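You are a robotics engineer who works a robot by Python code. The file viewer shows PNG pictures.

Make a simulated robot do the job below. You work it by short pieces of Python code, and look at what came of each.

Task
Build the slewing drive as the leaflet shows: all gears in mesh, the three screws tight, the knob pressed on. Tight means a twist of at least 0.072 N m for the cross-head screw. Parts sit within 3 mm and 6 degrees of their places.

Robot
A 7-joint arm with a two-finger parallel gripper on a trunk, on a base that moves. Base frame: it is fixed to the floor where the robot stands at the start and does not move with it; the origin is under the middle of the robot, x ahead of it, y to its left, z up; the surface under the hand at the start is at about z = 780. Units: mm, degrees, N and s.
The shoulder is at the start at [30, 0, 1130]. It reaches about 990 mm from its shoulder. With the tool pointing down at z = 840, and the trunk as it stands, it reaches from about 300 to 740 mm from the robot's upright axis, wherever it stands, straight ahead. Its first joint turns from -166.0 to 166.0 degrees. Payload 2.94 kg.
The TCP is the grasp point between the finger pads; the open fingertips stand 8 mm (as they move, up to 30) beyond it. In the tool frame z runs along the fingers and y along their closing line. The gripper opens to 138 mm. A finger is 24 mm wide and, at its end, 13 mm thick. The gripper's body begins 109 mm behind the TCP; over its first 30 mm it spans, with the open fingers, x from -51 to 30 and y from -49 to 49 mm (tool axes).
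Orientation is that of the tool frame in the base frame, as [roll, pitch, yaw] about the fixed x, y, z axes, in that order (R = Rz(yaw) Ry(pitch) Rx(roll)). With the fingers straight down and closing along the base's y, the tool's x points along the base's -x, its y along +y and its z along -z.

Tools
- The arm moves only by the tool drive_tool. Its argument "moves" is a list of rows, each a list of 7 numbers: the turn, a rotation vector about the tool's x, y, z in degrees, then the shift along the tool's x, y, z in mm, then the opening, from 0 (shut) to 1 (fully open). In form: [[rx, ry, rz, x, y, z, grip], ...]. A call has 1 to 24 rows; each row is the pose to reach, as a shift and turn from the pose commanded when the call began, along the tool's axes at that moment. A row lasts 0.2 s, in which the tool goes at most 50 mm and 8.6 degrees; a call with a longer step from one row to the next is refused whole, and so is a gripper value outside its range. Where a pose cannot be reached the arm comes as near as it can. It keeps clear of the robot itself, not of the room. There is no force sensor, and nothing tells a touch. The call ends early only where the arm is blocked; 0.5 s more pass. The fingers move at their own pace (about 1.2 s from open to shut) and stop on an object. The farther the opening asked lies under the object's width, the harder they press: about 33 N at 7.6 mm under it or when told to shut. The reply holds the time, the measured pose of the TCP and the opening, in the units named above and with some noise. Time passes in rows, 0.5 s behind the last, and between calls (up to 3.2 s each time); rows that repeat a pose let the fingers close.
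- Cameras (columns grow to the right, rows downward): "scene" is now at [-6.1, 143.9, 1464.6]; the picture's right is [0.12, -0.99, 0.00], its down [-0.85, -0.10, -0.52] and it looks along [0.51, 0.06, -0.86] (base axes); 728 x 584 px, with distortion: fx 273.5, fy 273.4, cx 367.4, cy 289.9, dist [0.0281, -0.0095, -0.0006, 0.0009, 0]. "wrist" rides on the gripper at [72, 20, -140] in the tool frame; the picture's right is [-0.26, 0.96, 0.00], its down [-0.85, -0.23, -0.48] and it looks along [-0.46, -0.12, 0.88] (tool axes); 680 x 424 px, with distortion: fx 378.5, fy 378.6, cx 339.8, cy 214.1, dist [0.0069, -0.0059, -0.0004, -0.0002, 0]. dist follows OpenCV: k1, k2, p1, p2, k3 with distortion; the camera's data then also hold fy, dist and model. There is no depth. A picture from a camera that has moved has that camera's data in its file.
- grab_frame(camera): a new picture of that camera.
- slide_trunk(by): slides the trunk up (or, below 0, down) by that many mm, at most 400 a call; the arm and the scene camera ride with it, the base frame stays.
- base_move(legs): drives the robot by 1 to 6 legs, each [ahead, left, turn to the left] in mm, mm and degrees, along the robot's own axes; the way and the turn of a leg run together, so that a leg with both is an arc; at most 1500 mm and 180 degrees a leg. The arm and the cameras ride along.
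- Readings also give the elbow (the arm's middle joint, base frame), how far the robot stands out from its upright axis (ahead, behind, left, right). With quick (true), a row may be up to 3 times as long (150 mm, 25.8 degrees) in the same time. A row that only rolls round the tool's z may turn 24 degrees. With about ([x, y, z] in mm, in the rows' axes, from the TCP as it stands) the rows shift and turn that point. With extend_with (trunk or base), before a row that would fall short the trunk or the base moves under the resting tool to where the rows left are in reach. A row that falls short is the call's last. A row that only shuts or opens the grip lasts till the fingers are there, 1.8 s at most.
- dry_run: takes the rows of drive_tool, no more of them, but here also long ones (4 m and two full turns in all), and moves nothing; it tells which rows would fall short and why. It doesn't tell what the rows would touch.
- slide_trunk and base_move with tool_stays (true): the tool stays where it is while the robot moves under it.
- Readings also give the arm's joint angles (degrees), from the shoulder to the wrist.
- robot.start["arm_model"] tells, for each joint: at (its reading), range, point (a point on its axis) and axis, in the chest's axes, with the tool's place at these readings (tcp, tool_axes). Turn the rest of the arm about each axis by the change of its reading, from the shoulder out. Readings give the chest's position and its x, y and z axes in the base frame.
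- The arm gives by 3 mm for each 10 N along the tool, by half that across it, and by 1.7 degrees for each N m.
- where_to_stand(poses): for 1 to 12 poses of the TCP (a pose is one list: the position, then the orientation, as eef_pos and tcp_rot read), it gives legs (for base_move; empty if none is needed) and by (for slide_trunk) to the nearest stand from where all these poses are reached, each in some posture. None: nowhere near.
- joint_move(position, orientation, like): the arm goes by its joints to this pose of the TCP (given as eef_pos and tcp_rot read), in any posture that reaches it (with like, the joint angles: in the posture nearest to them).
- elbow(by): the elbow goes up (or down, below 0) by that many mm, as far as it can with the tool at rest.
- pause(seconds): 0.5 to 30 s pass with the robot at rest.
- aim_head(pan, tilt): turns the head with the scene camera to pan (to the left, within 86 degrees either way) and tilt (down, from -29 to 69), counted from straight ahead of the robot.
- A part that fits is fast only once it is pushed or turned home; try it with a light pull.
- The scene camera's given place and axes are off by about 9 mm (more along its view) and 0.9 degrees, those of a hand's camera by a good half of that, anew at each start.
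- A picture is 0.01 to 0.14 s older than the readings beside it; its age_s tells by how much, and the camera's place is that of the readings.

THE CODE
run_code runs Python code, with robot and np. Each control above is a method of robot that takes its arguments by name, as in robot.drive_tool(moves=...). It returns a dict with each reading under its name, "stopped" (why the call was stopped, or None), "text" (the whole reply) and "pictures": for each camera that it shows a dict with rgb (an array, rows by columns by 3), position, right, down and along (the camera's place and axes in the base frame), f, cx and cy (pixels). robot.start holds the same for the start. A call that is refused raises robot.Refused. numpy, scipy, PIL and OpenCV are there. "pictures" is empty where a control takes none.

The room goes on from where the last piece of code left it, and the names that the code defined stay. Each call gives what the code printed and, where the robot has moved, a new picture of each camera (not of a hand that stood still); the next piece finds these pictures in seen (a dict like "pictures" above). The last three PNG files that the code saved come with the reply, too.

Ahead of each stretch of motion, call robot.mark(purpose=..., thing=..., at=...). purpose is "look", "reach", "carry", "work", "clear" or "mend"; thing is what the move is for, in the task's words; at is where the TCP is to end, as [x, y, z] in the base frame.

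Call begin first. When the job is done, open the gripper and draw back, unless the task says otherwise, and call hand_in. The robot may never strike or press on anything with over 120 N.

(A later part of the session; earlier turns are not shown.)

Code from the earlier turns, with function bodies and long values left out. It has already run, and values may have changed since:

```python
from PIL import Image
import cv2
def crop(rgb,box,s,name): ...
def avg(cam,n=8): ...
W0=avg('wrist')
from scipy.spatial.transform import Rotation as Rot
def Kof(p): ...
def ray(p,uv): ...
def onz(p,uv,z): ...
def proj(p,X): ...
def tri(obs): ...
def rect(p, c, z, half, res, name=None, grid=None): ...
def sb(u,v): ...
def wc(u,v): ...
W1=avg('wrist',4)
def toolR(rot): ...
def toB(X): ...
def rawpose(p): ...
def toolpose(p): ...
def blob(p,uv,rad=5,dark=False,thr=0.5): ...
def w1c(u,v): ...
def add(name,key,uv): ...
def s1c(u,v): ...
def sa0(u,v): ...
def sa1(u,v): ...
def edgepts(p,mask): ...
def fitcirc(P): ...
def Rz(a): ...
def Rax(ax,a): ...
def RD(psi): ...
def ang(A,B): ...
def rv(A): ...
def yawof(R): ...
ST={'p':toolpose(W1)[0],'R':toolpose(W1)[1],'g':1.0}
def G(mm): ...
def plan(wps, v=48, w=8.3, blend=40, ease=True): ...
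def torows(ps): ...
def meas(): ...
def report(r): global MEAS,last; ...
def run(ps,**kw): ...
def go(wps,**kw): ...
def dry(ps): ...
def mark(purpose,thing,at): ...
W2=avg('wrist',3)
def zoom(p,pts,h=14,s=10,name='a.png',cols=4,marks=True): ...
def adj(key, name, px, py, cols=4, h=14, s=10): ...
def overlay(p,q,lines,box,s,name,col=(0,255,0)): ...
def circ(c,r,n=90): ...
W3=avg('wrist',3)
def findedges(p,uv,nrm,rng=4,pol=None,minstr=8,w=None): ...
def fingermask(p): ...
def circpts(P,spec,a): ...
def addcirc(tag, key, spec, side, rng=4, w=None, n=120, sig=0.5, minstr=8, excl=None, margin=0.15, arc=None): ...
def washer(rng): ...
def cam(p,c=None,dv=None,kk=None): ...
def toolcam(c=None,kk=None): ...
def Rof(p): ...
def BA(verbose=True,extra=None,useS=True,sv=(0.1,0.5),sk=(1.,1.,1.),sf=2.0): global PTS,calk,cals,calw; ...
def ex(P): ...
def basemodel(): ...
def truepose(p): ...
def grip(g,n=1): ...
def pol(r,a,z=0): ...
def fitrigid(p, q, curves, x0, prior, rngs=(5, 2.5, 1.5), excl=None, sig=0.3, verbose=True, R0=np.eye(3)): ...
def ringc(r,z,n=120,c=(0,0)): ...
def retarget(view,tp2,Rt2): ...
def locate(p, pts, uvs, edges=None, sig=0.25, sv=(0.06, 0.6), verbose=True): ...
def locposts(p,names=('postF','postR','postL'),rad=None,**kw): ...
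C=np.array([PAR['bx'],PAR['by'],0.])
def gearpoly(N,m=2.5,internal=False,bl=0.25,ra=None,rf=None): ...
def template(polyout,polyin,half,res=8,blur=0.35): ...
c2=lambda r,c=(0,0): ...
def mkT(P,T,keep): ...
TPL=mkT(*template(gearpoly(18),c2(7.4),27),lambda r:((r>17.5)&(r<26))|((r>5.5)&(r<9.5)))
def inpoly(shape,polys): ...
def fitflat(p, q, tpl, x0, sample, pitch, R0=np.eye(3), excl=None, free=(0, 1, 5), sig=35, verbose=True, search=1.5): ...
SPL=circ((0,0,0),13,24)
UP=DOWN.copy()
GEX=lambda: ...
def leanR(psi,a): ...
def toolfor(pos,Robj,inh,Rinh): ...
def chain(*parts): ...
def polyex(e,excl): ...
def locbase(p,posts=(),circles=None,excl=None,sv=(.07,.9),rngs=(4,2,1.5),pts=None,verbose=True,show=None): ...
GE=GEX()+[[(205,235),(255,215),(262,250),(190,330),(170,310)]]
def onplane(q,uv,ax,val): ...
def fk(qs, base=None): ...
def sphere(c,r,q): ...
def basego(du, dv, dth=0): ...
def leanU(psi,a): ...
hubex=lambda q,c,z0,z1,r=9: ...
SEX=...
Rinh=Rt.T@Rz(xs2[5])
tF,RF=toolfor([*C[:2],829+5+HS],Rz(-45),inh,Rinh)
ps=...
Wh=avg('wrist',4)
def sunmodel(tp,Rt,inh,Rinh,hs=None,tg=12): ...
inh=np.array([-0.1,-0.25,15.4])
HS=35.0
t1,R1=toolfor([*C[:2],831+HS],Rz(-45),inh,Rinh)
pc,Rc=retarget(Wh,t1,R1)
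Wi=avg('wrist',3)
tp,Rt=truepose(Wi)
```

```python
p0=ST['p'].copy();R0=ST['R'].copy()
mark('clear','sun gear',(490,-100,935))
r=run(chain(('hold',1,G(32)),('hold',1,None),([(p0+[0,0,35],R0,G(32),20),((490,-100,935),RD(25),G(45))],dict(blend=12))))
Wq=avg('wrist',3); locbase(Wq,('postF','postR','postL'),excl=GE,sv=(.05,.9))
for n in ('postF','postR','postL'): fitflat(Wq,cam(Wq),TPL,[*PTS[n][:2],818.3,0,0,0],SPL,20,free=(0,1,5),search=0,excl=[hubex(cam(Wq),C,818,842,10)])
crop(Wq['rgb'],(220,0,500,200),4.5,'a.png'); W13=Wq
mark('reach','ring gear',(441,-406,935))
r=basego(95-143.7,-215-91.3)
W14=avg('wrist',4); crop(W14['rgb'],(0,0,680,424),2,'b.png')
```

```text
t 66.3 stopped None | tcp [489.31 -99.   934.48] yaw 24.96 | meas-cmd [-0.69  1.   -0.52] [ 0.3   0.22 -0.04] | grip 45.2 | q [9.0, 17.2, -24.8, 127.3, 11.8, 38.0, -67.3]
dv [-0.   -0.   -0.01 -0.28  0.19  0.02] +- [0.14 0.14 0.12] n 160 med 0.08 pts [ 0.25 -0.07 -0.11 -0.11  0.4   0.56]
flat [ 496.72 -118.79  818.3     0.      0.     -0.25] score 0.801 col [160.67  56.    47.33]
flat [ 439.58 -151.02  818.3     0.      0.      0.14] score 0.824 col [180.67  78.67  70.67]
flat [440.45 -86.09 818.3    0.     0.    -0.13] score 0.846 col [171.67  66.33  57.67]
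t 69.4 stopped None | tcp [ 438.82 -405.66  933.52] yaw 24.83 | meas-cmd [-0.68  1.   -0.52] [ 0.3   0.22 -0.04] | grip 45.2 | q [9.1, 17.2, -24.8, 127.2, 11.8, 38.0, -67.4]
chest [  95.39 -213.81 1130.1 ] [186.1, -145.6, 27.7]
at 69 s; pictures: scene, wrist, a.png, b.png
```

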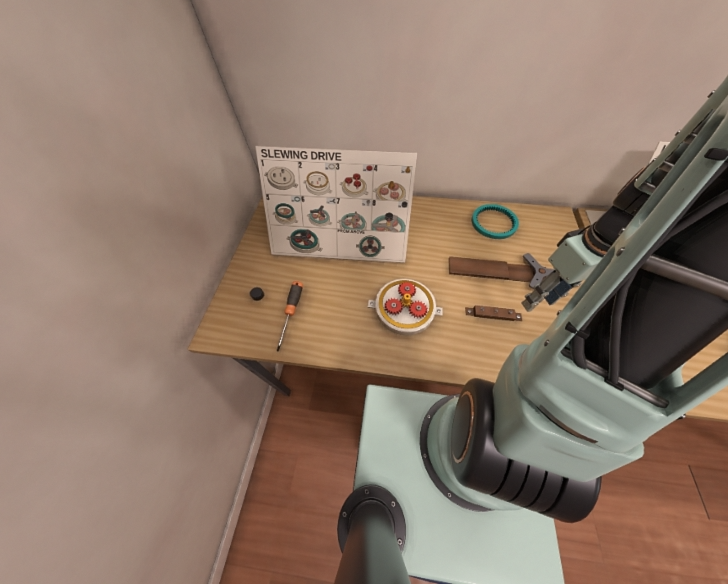

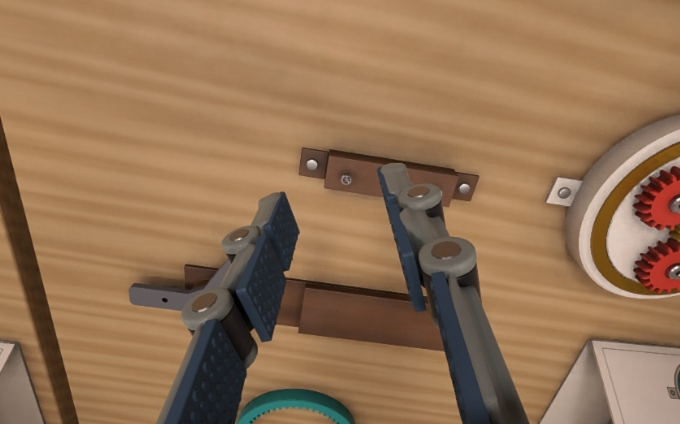

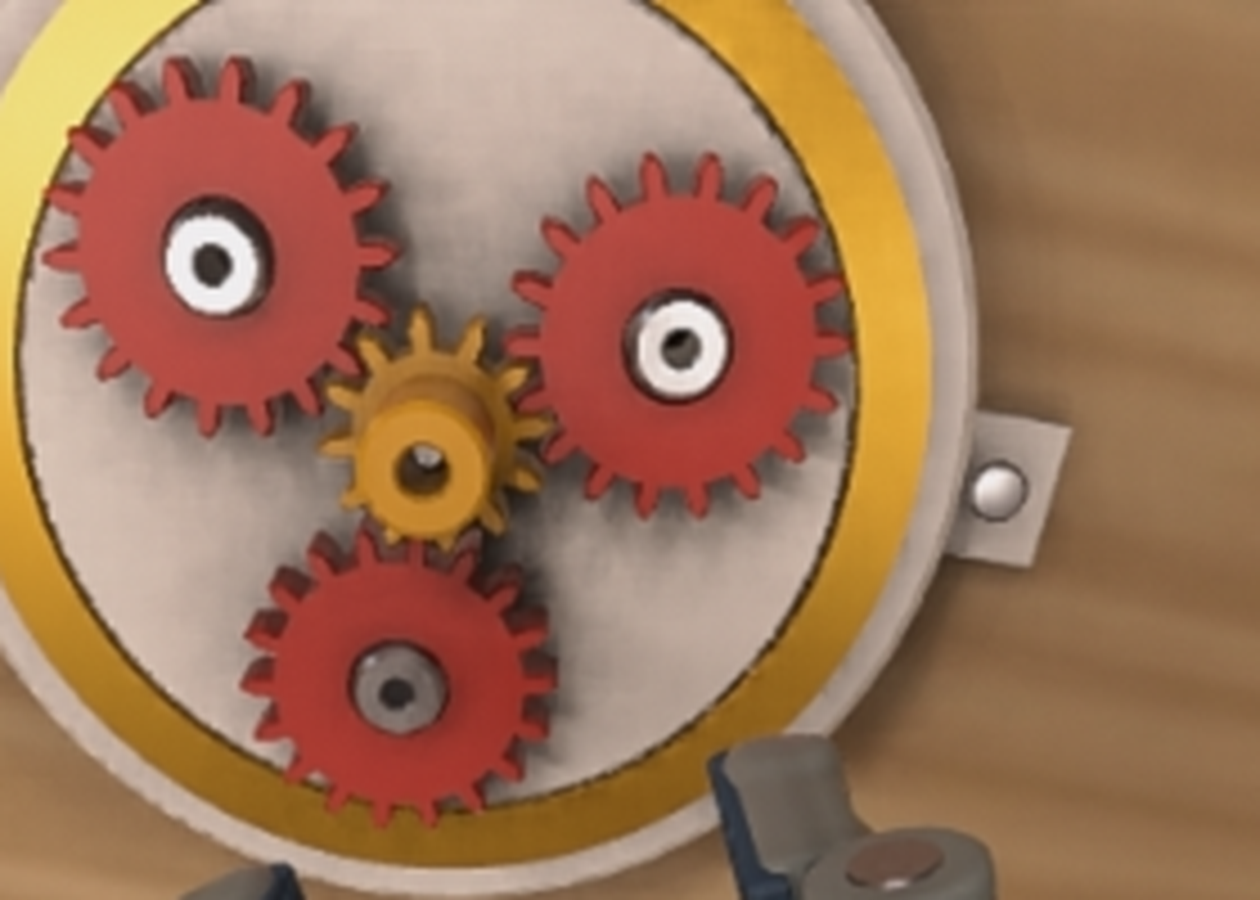

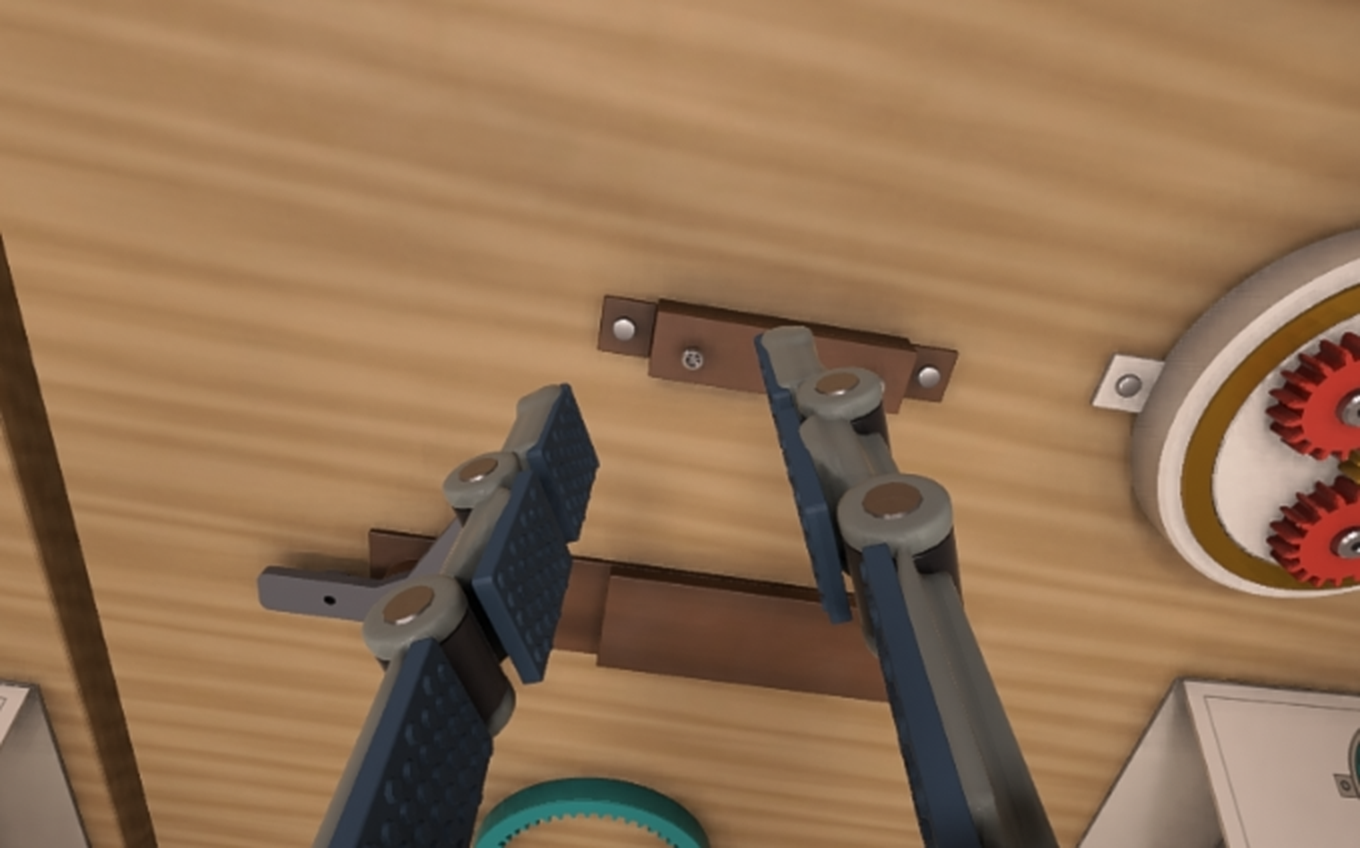

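```python
RP=gearpoly(48,internal=True,bl=0.6,rf=57.9)
TR=mkT(*template(c2(73.1),RP,76),lambda r:((r>56)&(r<64.5))|((r>71)&(r<75)))
SR=circ((0,0,0),68,48)
for k,p in (('W0',W0),('W1',W1),('W2',W2),('W3',W3)):
    xr,tf=fitflat(p,cam(p),TR,[819,-395,793.5,0,0,0],SR,7.5,free=(0,1,2,5) if k in('W2','W3') else (0,1,5),sig=25)
overlay(W3,cam(W3),[tf(RP),tf(c2(73.1)),(tf(circ((0,0,778.3-xr[2]),73.1)),(0,0,255))],(0,0,240,250),4.5,'a.png');
```

```text
flat [ 819.93 -395.85  793.5     0.      0.     -2.92] score 0.772 col [ 43.75 118.75 113.5 ]
flat [ 819.59 -395.78  793.5     0.      0.     -2.93] score 0.791 col [ 44.25 121.25 116.75]
flat [ 820.   -396.3   794.06    0.      0.     -2.95] score 0.920 col [ 40.33 107.33 102.67]
flat [ 819.43 -396.38  793.3     0.      0.     -3.01] score 0.927 col [ 39.33 105.67 101.33]
at 69 s; pictures: a.png
```

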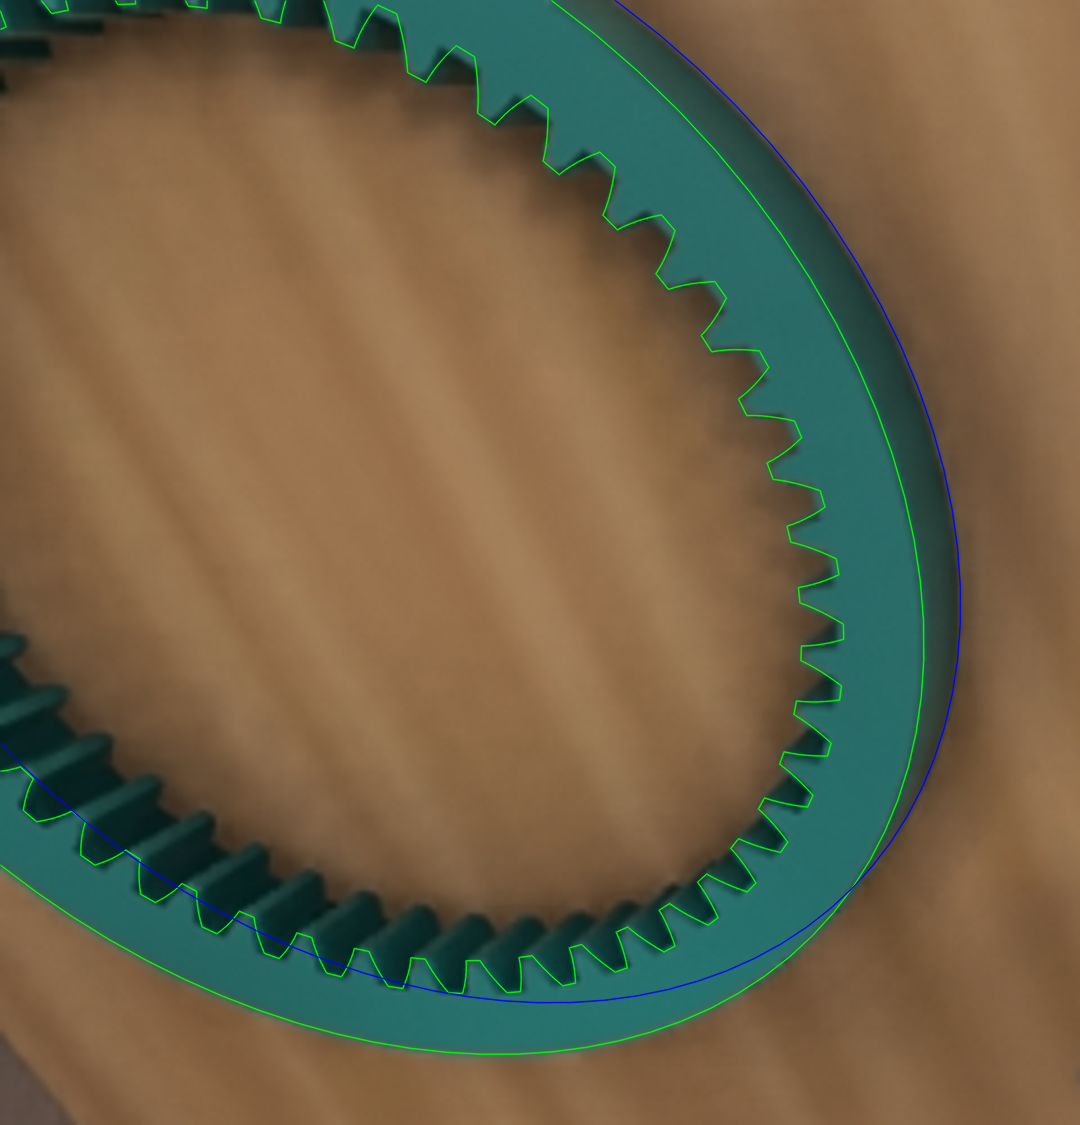

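```python
rc=np.array([819.7,-396.2,0]); g=rc+pol(65.25,210.78,811.5); print(g)
mark('reach','ring gear',g)
ps=chain(([(g+[-8,0,60],RD(-59.22),G(38)),(g+[.7,-.5,.5],RD(-59.22),G(38),18)],dict(blend=22)),('hold',1,None)); dry(ps)
r=run(ps)
Wg=avg('wrist',2); q=cam(Wg)
xr,tf=fitflat(Wg,q,TR,[*rc[:2],793.4,0,0,-3],SR,7.5,sig=25,excl=[[(365,160),(400,160),(435,195),(466,255),(530,424),(450,424),(398,310)],[(290,185),(310,230),(280,340),(230,424),(160,424),(195,300)]])
tp,Rt=toolpose(Wg); print(Rt.T@(xr[:3]-tp))
overlay(Wg,q,[tf(RP),tf(c2(73.1))],(250,0,680,330),3,'a.png');
```

```text
[ 763.64 -429.59  811.5 ]
every row is in reach
t 72.8 stopped None | tcp [ 761.86 -426.31  810.31] yaw -59.14 | meas-cmd [-2.48  3.78 -1.69] [0.2  0.11 0.08] | grip 37.7 | q [5.6, 73.4, -32.9, 48.7, 34.9, 65.7, 26.6]
flat [ 819.46 -395.79  793.4     0.      0.     -2.99] score 0.864 col [ 40. 102.  98.]
[-3.42 65.09 16.91]
at 73 s; pictures: scene, wrist, a.png
```

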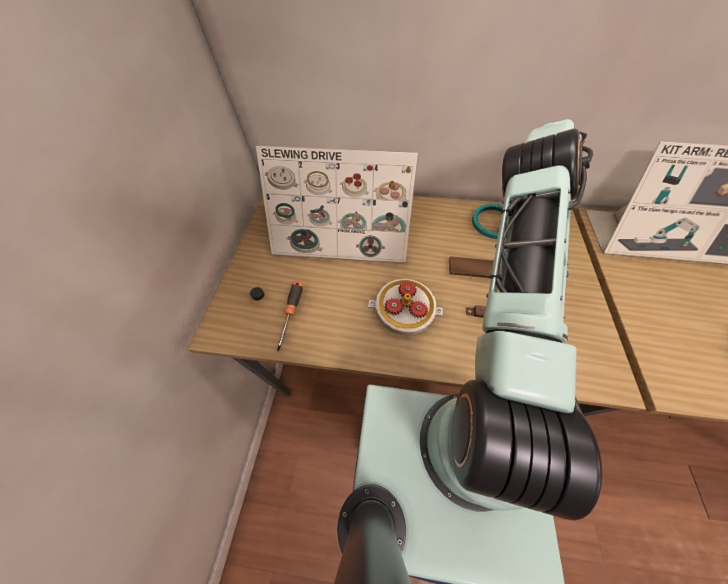

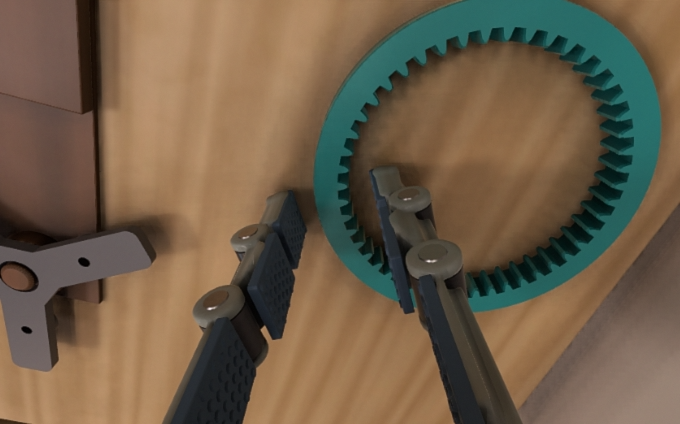

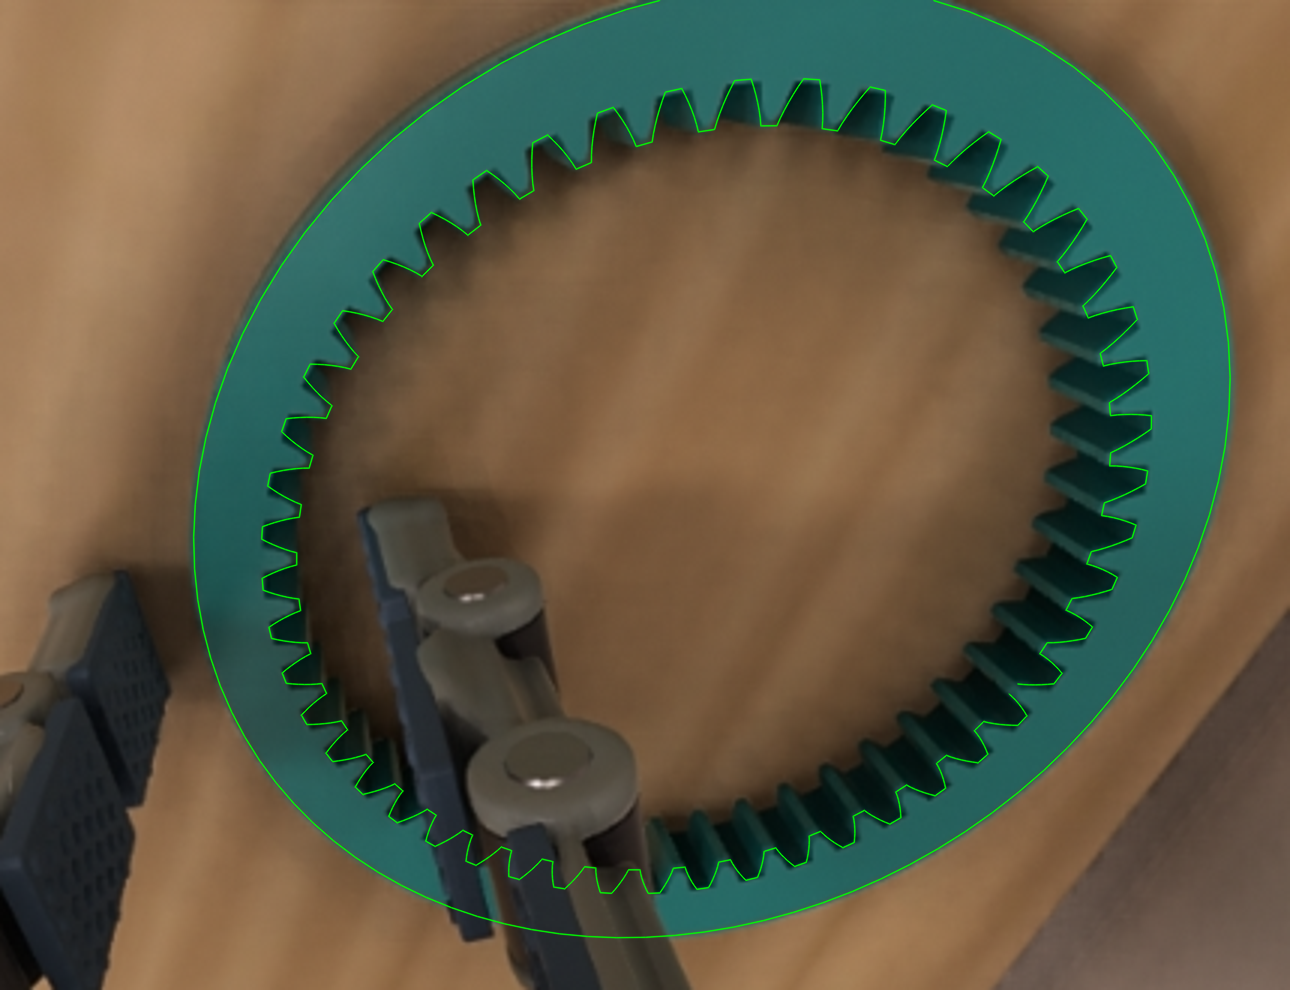

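```python
pc,Rc=retarget((tp,Rt),xr[:3]*[1,1,0]+pol(65.25,210.76,811.4),RD(-59.24))
r=run(chain(([(pc,Rc,G(38))],),('hold',1,None),('hold',1,0.0)))
REX=[[(335,170),(378,166),(410,205),(428,270),(505,424),(180,424),(228,300),(290,182),(330,178)]]
Wg=avg('wrist',2); tp,Rt=toolpose(Wg)
xr2,tf=fitflat(Wg,toolcam(),TR,[0,65.25,18,0,0,3.75],SR,7.5,R0=UP,sig=25,excl=REX,free=(0,1,2,3,4,5))
print(r['grip_width'])
inh=xr2[:3].copy(); Rinh=UP@Rot.from_rotvec(np.radians([xr2[3],xr2[4],0])).as_matrix()@Rz(xr2[5])
tF,RF=toolfor([*C[:2],823+15+4],Rz(30),inh,Rinh); print(tF,yawof(RF))
if 14<r['grip_width']<17.5:
    mark('carry','ring gear',tF-[0,0,21])
    p0=ST['p'].copy()
    ps=plan([(p0+[-5,0,75],ST['R'],0,28),((600,-300,905),RD(-10),0),(tF+[0,0,38],RF,0),(tF+[.7,-.8,.5],RF,0,16)],blend=30)
    r=run(ps)
    Wh=avg('wrist',3); crop(Wh['rgb'],(250,0,680,330),3,'a.png')
```

```text
t 74.1 stopped None | tcp [ 763.88 -430.54  812.11] yaw -59.65 | meas-cmd [-1.99  2.4  -0.98] [ 0.4   0.23 -0.33] | grip 16.5 | q [6.1, 73.7, -32.9, 47.7, 34.9, 66.3, 27.1]
flat [ 1.11 65.26 18.17  0.08 -0.09  4.03] score 0.905 col [ 37.   100.    95.75]
16.5
[ 488.25 -176.6   860.26] 25.966900967293526
t 77.8 stopped None | tcp [ 487.76 -174.44  862.78] yaw 26.11 | meas-cmd [-1.2   2.96  2.02] [0.35 0.17 0.15] | grip 16.5 | q [-20.9, 26.5, -16.7, 129.5, 17.4, 26.2, -36.2]
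at 78 s; pictures: scene, wrist, a.png
```

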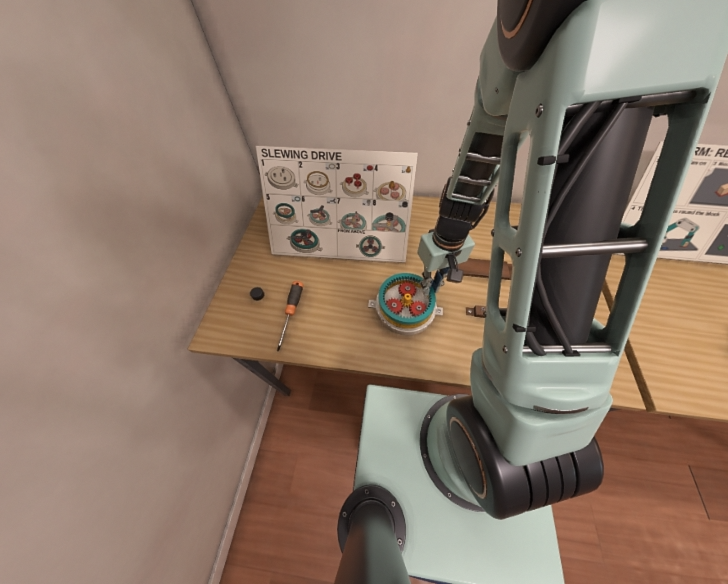

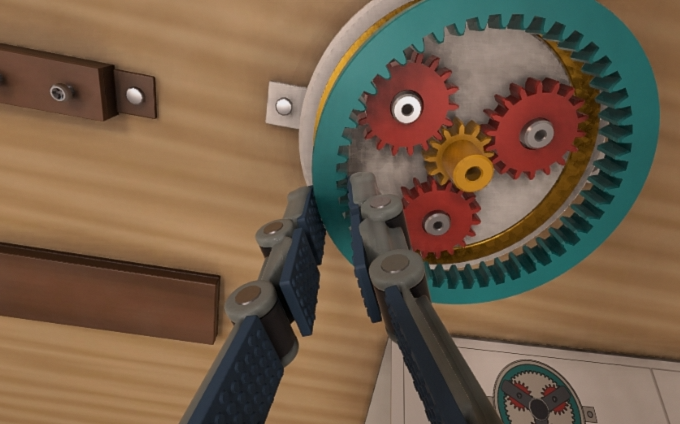

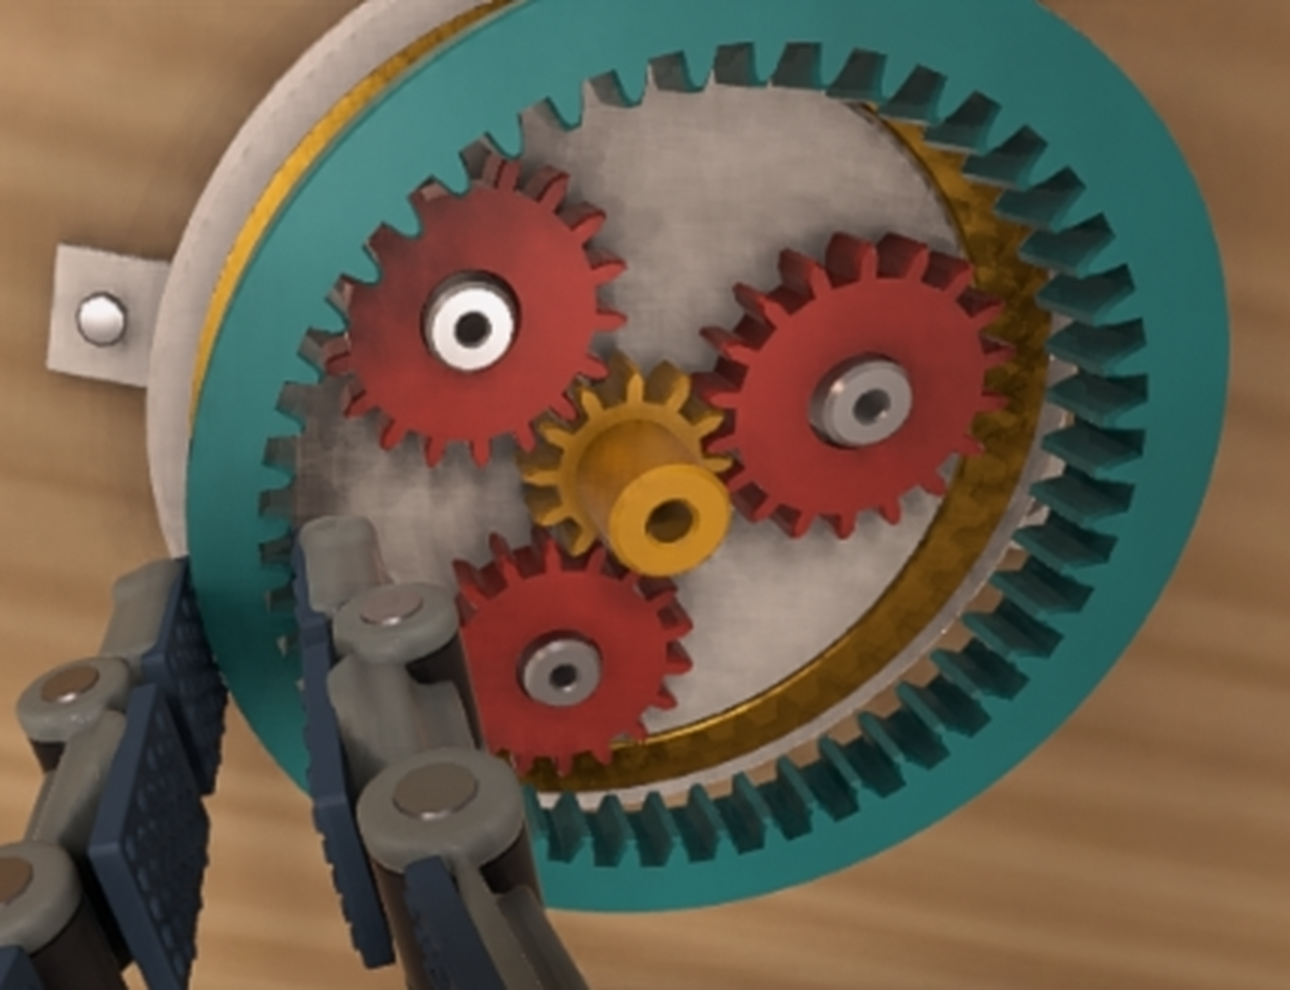

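```python
def ringinh(p,x0):
    x,tf=fitflat(p,toolcam(),TR,x0,SR,0,R0=UP,sig=25,excl=REX,free=(0,1,2,3,4,5),search=1)
    x,tf=fitflat(p,toolcam(),TR,x,SR,0,R0=UP,sig=25,excl=REX,free=(0,1,2,3,4,5),search=0)
    return x,tf,x[:3].copy(),UP@Rot.from_rotvec(np.radians([x[3],x[4],0])).as_matrix()@Rz(x[5])
xr3,tf,inh,Rinh=ringinh(Wh,xr2)
BO=[(C[0],C[1],81.93,801.2,0,(-.3,-.5,-1))]
ringex=lambda tf:[cv2.convexHull(np.round(proj(toolcam(),np.vstack([tf(circ((0,0,0),74.5)),tf(circ((0,0,-15),74.5))]))).astype(np.int32))[:,0].tolist()]
locbase(Wh,('postF','postR','postL'),circles=BO,excl=REX+ringex(tf),sv=(.05,.9))
tp,Rt=truepose(Wh); print('ring',tp+Rt@inh,rv(Rt@Rinh),C)
overlay(Wh,toolcam(),[tf(RP),tf(c2(73.1))],(250,0,680,330),3,'a.png');
```

```text
flat [ 1.17 65.35 18.51  0.13 -0.24  3.97] score 0.800 col [ 40.5  105.33 101.5 ]
flat [ 1.17 65.35 18.51  0.12 -0.24  3.97] score 0.801 col [ 40.67 105.33 101.67]
dv [-0.   -0.    0.   -0.16 -0.83 -0.21] +- [0.09 0.07 0.18] n 23 med 0.10 pts [ 0.05 -0.07  0.02 -0.03  0.    0.02]
ring [ 457.71 -117.03  844.4 ] [ 0.45 -0.06 30.08] [ 458.66 -118.45    0.  ]
at 78 s; pictures: a.png
```

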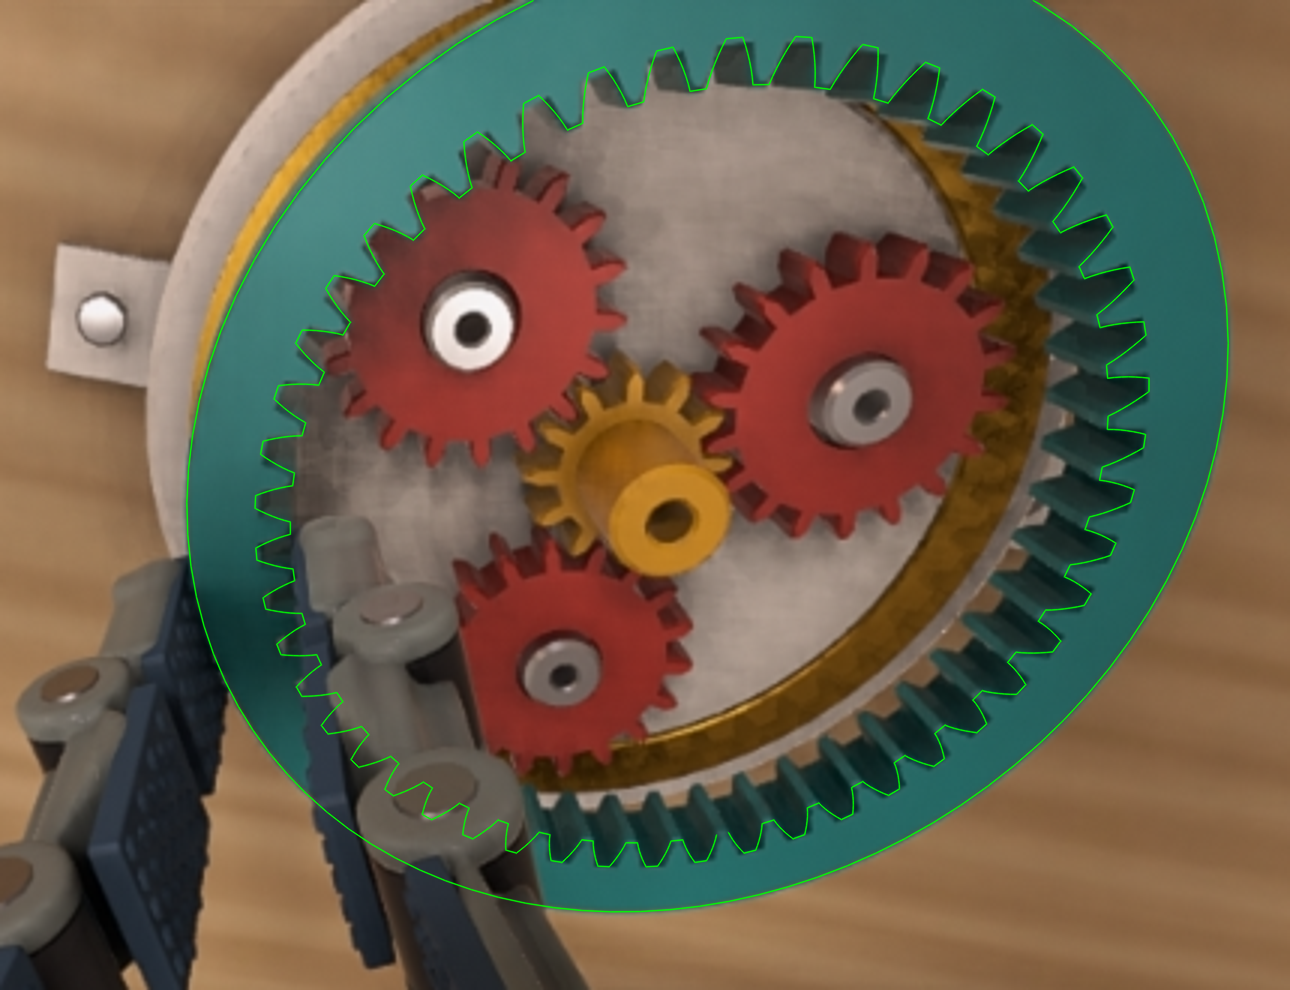

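```python
t1,R1=toolfor([*C[:2],835.2],Rz(30),inh,Rinh); pc,Rc=retarget(Wh,t1,R1)
r=go([(pc,Rc,0,5)],ease=False)
Wi=avg('wrist',2); xr3,tf,inh,Rinh=ringinh(Wi,xr3)
locbase(Wi,('postF','postR','postL'),circles=BO,excl=REX+ringex(tf),sv=(.05,.9))
tp,Rt=truepose(Wi); e=tp+Rt@inh; print('ring',e,rv(Rt@Rinh),C)
if np.linalg.norm(e[:2]-C[:2])<0.8:
    t1,R1=toolfor([*C[:2],833],Rz(30),inh,Rinh); pc,Rc=retarget(Wi,t1,R1)
    r=go([(pc,Rc,0,3),(pc-[0,0,11.3],Rc,0,3.5)],ease=False,blend=0)
    Wi=avg('wrist',2); xr3,tf,inh,Rinh=ringinh(Wi,xr3)
    locbase(Wi,('postF','postR','postL'),circles=BO,excl=REX+ringex(tf),sv=(.05,.9))
    tp,Rt=truepose(Wi); e=tp+Rt@inh; print('ring',e,rv(Rt@Rinh),C)
crop(Wi['rgb'],(250,0,680,330),3,'a.png')
```

```text
t 78.4 stopped None | tcp [ 488.21 -177.19  853.47] yaw 26.02 | meas-cmd [-1.6   1.53  1.43] [0.22 0.21 0.13] | grip 16.5 | q [-20.9, 28.1, -16.5, 129.4, 17.5, 24.7, -36.0]
flat [ 1.15 65.33 18.5   0.14 -0.19  3.98] score 0.800 col [ 39.   103.25 100.  ]
flat [ 1.15 65.32 18.49  0.13 -0.19  3.98] score 0.800 col [ 39.   103.25 100.  ]
dv [-0.01 -0.01  0.    0.62  0.41 -0.58] +- [0.09 0.07 0.19] n 22 med 0.15 pts [ 0.28  0.03  0.09 -0.12 -0.17 -0.02]
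ring [ 459.08 -118.7   834.14] [-0.12  0.11 30.  ] [ 458.66 -118.45    0.  ]
t 79.5 stopped None | tcp [ 488.86 -176.23  841.64] yaw 26.00 | meas-cmd [-0.51  2.3   2.15] [0.34 0.28 0.11] | grip 16.5 | q [-19.5, 29.9, -15.0, 129.3, 18.6, 23.0, -37.1]
flat [ 1.15 65.33 18.28  0.18 -0.18  3.97] score 0.806 col [37.75 99.25 95.75]
flat [ 1.15 65.33 18.27  0.18 -0.18  3.97] score 0.805 col [37.75 99.25 95.5 ]
dv [-0.   -0.01  0.   -0.15 -0.03 -0.21] +- [0.08 0.06 0.15] n 21 med 0.09 pts [-0.08  0.09  0.04 -0.04  0.02 -0.2 ]
ring [ 458.98 -118.07  823.16] [ 0.19  0.05 29.97] [ 458.66 -118.45    0.  ]
at 80 s; pictures: scene, wrist, a.png
```

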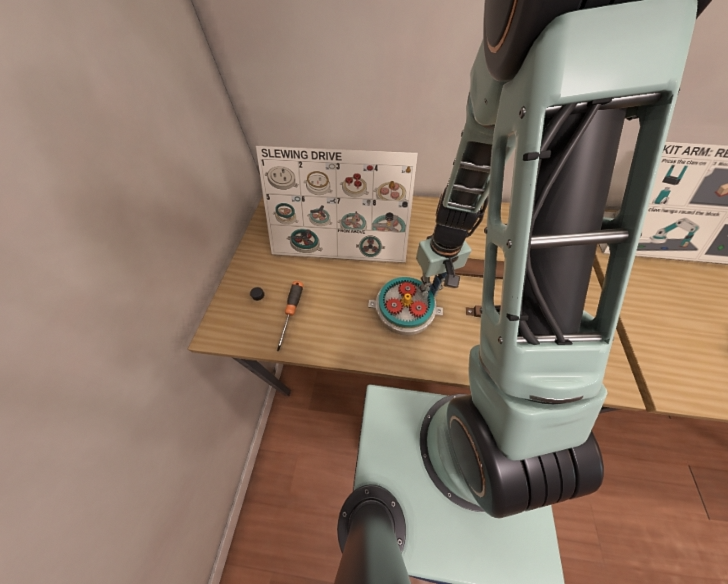

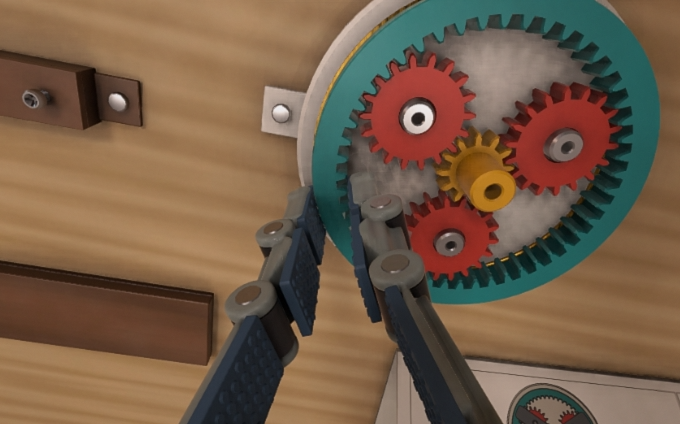

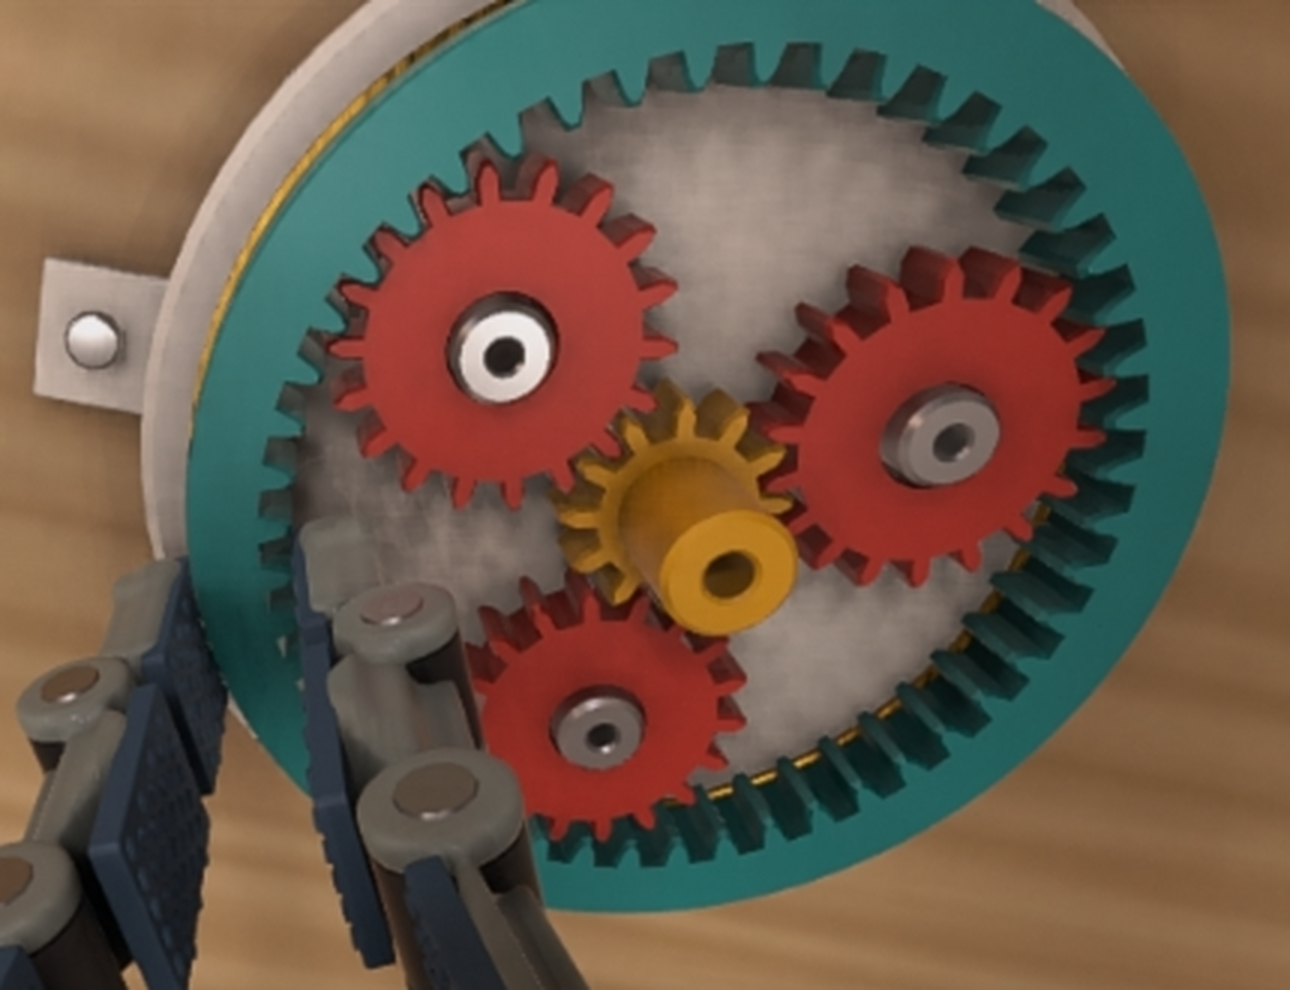

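```python
p0=ST['p']-[0.2,0.3,1.2];R0=ST['R'].copy()
r=run(chain(([(p0,R0,0)],),('hold',1,None),('hold',1,G(23)),('hold',1,None)))
mark('clear','ring gear',(500,-190,890))
r=go([(p0+[0,0,32],R0,G(23),16),((497,-185,895),RD(28),G(36))],blend=8)
Wq=avg('wrist',2); W15=Wq
locbase(Wq,('postF','postR','postL'),circles=[],sv=(.05,.9))
xx,tf=fitflat(Wq,cam(Wq),TR,[*C[:2],821.5,0,0,0],SR,0,sig=25,excl=[[(365,160),(400,160),(435,195),(466,255),(530,424),(450,424),(398,310)]],free=(0,1,2,3,4,5),search=0)
crop(Wq['rgb'],(280,0,680,300),3,'a.png')
sp=(PTS['spH1']+PTS['spH2'])/2; print(PTS['spH1'],PTS['spH2'],PTS['peg'])
a=rect(cam(W1),(616,-505),797,85,4,None,10); b=rect(cam(W0),(616,-505),797,85,4,None,10); Image.fromarray(np.hstack([a,b])).save('b.png')
```

```text
t 80.6 stopped None | tcp [ 487.31 -177.05  839.08] yaw 25.96 | meas-cmd [-1.86  1.78  0.79] [0.3  0.39 0.07] | grip 22.9 | q [-19.3, 30.1, -14.7, 129.4, 18.8, 22.6, -37.2]
t 81.9 stopped None | tcp [ 495.25 -183.29  895.5 ] yaw 27.86 | meas-cmd [-1.75  1.71  0.5 ] [ 0.49  0.04 -0.14] | grip 36.1 | q [-20.9, 22.2, -18.4, 127.8, 13.8, 31.7, -36.1]
dv [ 0.   -0.01  0.01  1.73  0.35  0.63] +- [0.14 0.21 0.48] n 0 med 0.00 pts [ 0.19  0.16 -0.07  0.03 -0.06 -0.13]
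flat [ 458.89 -118.24  823.24    0.21    0.18   -0.09] score 0.804 col [41.5 99.5 95.5]
[ 586.53 -485.01  796.5 ] [ 619.09 -541.44  796.5 ] [ 618.04 -502.51  798.71]
at 82 s; pictures: scene, wrist, a.png, b.png
```

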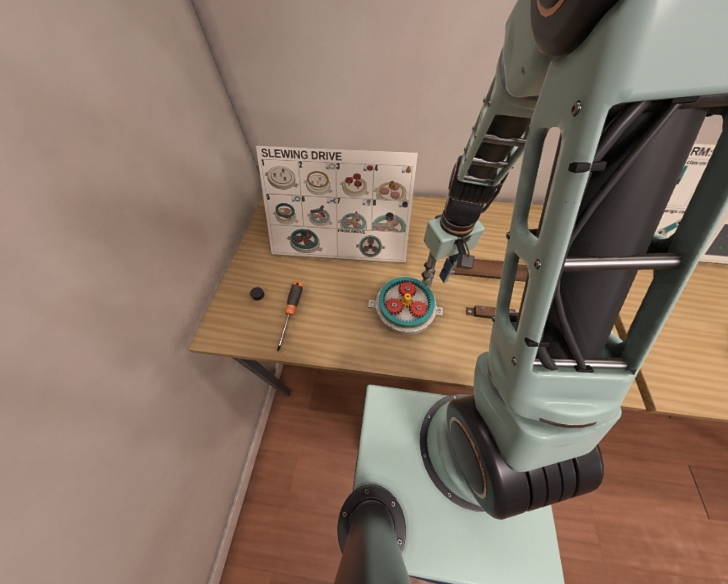

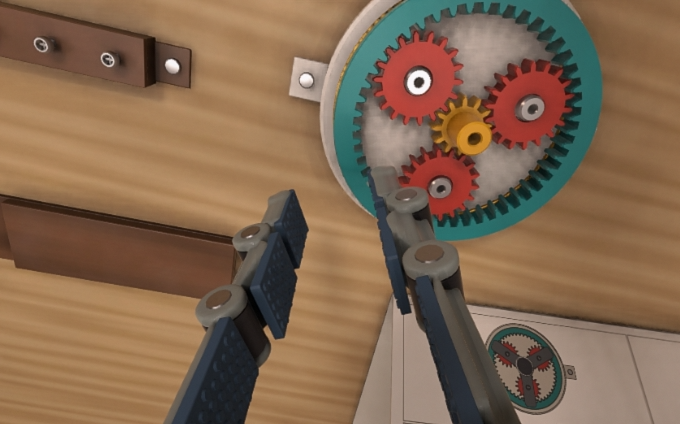

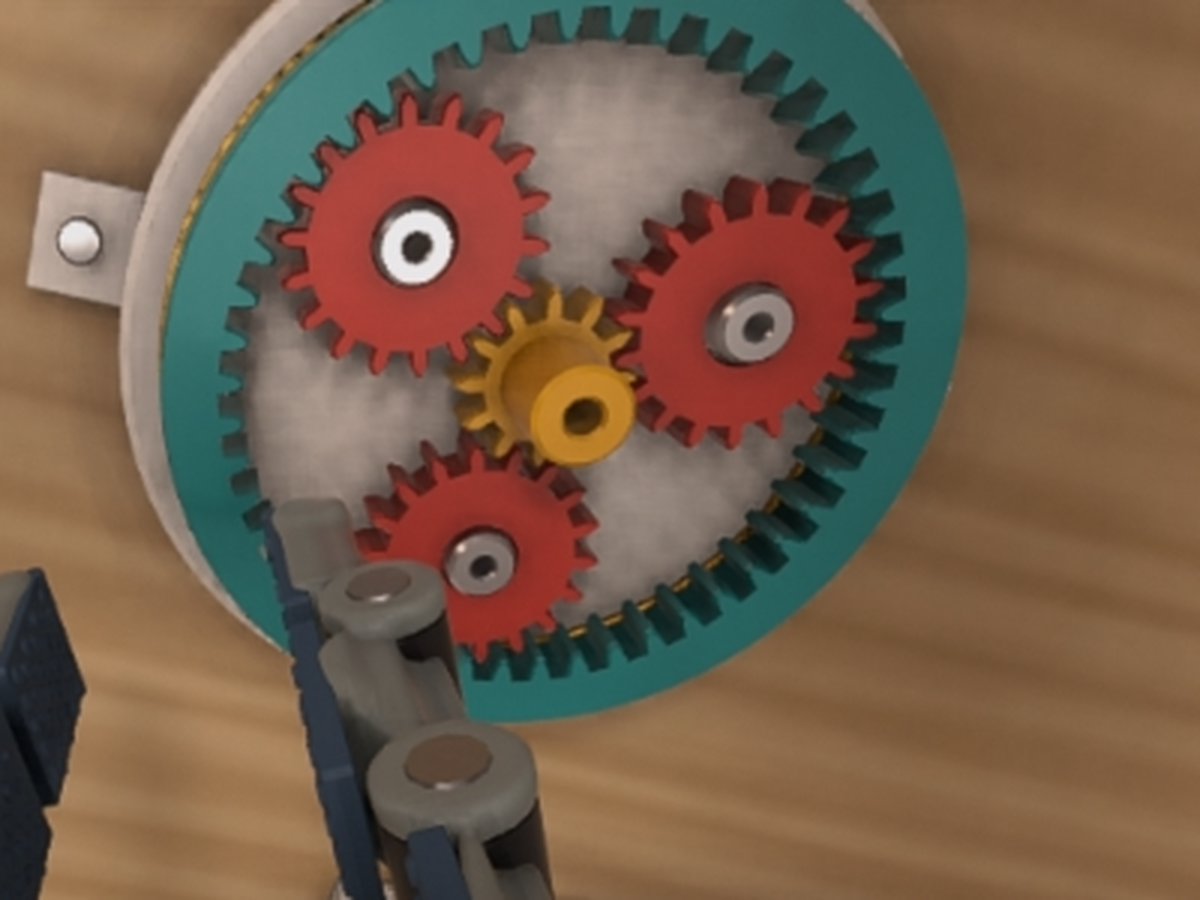

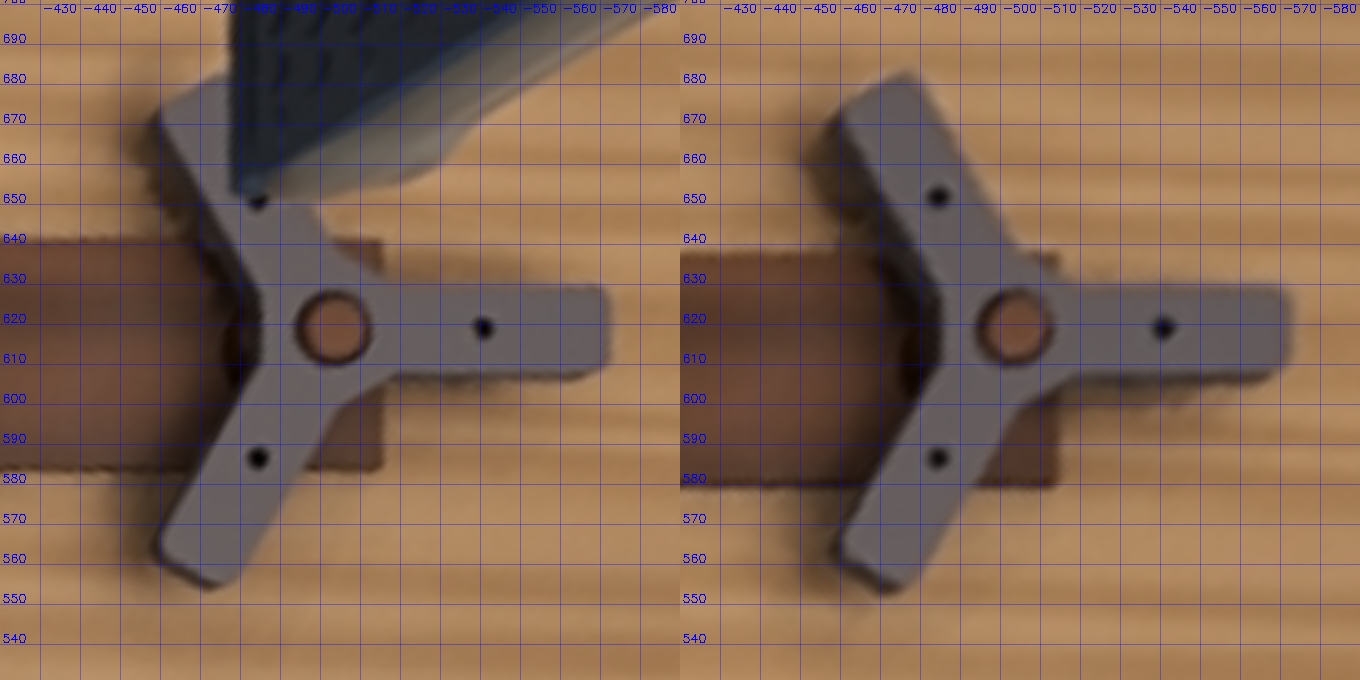

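```python
sc=np.array([619.1,-503.6,0]); g=sc+pol(42,30,821)
mark('reach','spider',g)
off=np.array([-1.8,2.2,-.3])
r=go([(g+[-10,15,50]-off,RD(30),G(42)),(g+[0,0,22]-off,RD(30),G(42),22)],blend=25)
Wg=avg('wrist',3); q=cam(Wg); W16=Wg
def spiderpoly(w=11,L=69,rh=18.2):
    P=[]
    for a in (0,120,240):
        R=Rz(a)[:2,:2]; a0=np.degrees(np.arcsin(w/rh))
        pts=[(np.sqrt(rh**2-w*w),-w),(L-3,-w),(L-.9,-w+.9),(L,-w+3),(L,w-3),(L-.9,w-.9),(L-3,w)]+[tuple(pol(rh,t)[:2]) for t in np.linspace(a0,120-a0,6)[:-1]]
        P+=[R@np.array(p) for p in pts]
    return np.array(P)
SPP=spiderpoly()
def spT():
    half=72;res=8;n=int(2*half*res); f=lambda P:np.round(((P[:,[1,0]]+half)*res-.5)*16).astype(np.int32)
    m=np.zeros((n,n),np.uint8); cv2.fillPoly(m,[f(SPP)],255,cv2.LINE_AA,4); cv2.fillPoly(m,[f(c2(9.7))],0,cv2.LINE_AA,4)
    for a in (0,120,240): cv2.fillPoly(m,[f(c2(2.3,pol(37.5,a)))],0,cv2.LINE_AA,4)
    im=cv2.GaussianBlur(m.astype(np.float32)/255,(0,0),.35*res); near=cv2.GaussianBlur(m.astype(np.float32)/255,(0,0),1.0*res)
    xs=(np.arange(0,n,3)+.5)/res-half; X,Y=np.meshgrid(xs,xs,indexing='ij'); k=(abs(near[::3,::3]-.5)<.47).ravel()
    return np.c_[X.ravel(),Y.ravel(),0*X.ravel()][k],im[::3,::3].ravel()[k]
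TSP=spT(); SSP=np.array([pol(r_,a) for a in (0,120,240) for r_ in (15,20,25,30,45,50,55,60)])
def spl(tf): return [tf(np.vstack([SPP,SPP[:1]])),tf(c2(9.7))]+[tf(c2(2.3,pol(37.5,a))) for a in (0,120,240)]
xs,tf=fitflat(Wg,q,TSP,[*sc[:2],796.5,0,0,30],SSP,4,sig=18,excl=GEX(),free=(0,1,5))
overlay(Wg,q,spl(tf)+[(tf(np.c_[SPP,np.full(len(SPP),-5)]),(0,0,255))],(130,0,530,260),3.4,'a.png');
```

```text
t 84.5 stopped None | tcp [ 654.73 -481.02  842.18] yaw 30.01 | meas-cmd [-2.55  3.78 -1.12] [0.32 0.34 0.01] | grip 40.7 | q [16.9, 54.3, -15.9, 77.5, 16.7, 50.9, -67.4]
flat [ 617.63 -502.39  796.5     0.      0.     29.91] score 0.696 col [99.33 91.33 91.17]
at 85 s; pictures: scene, wrist, a.png
```

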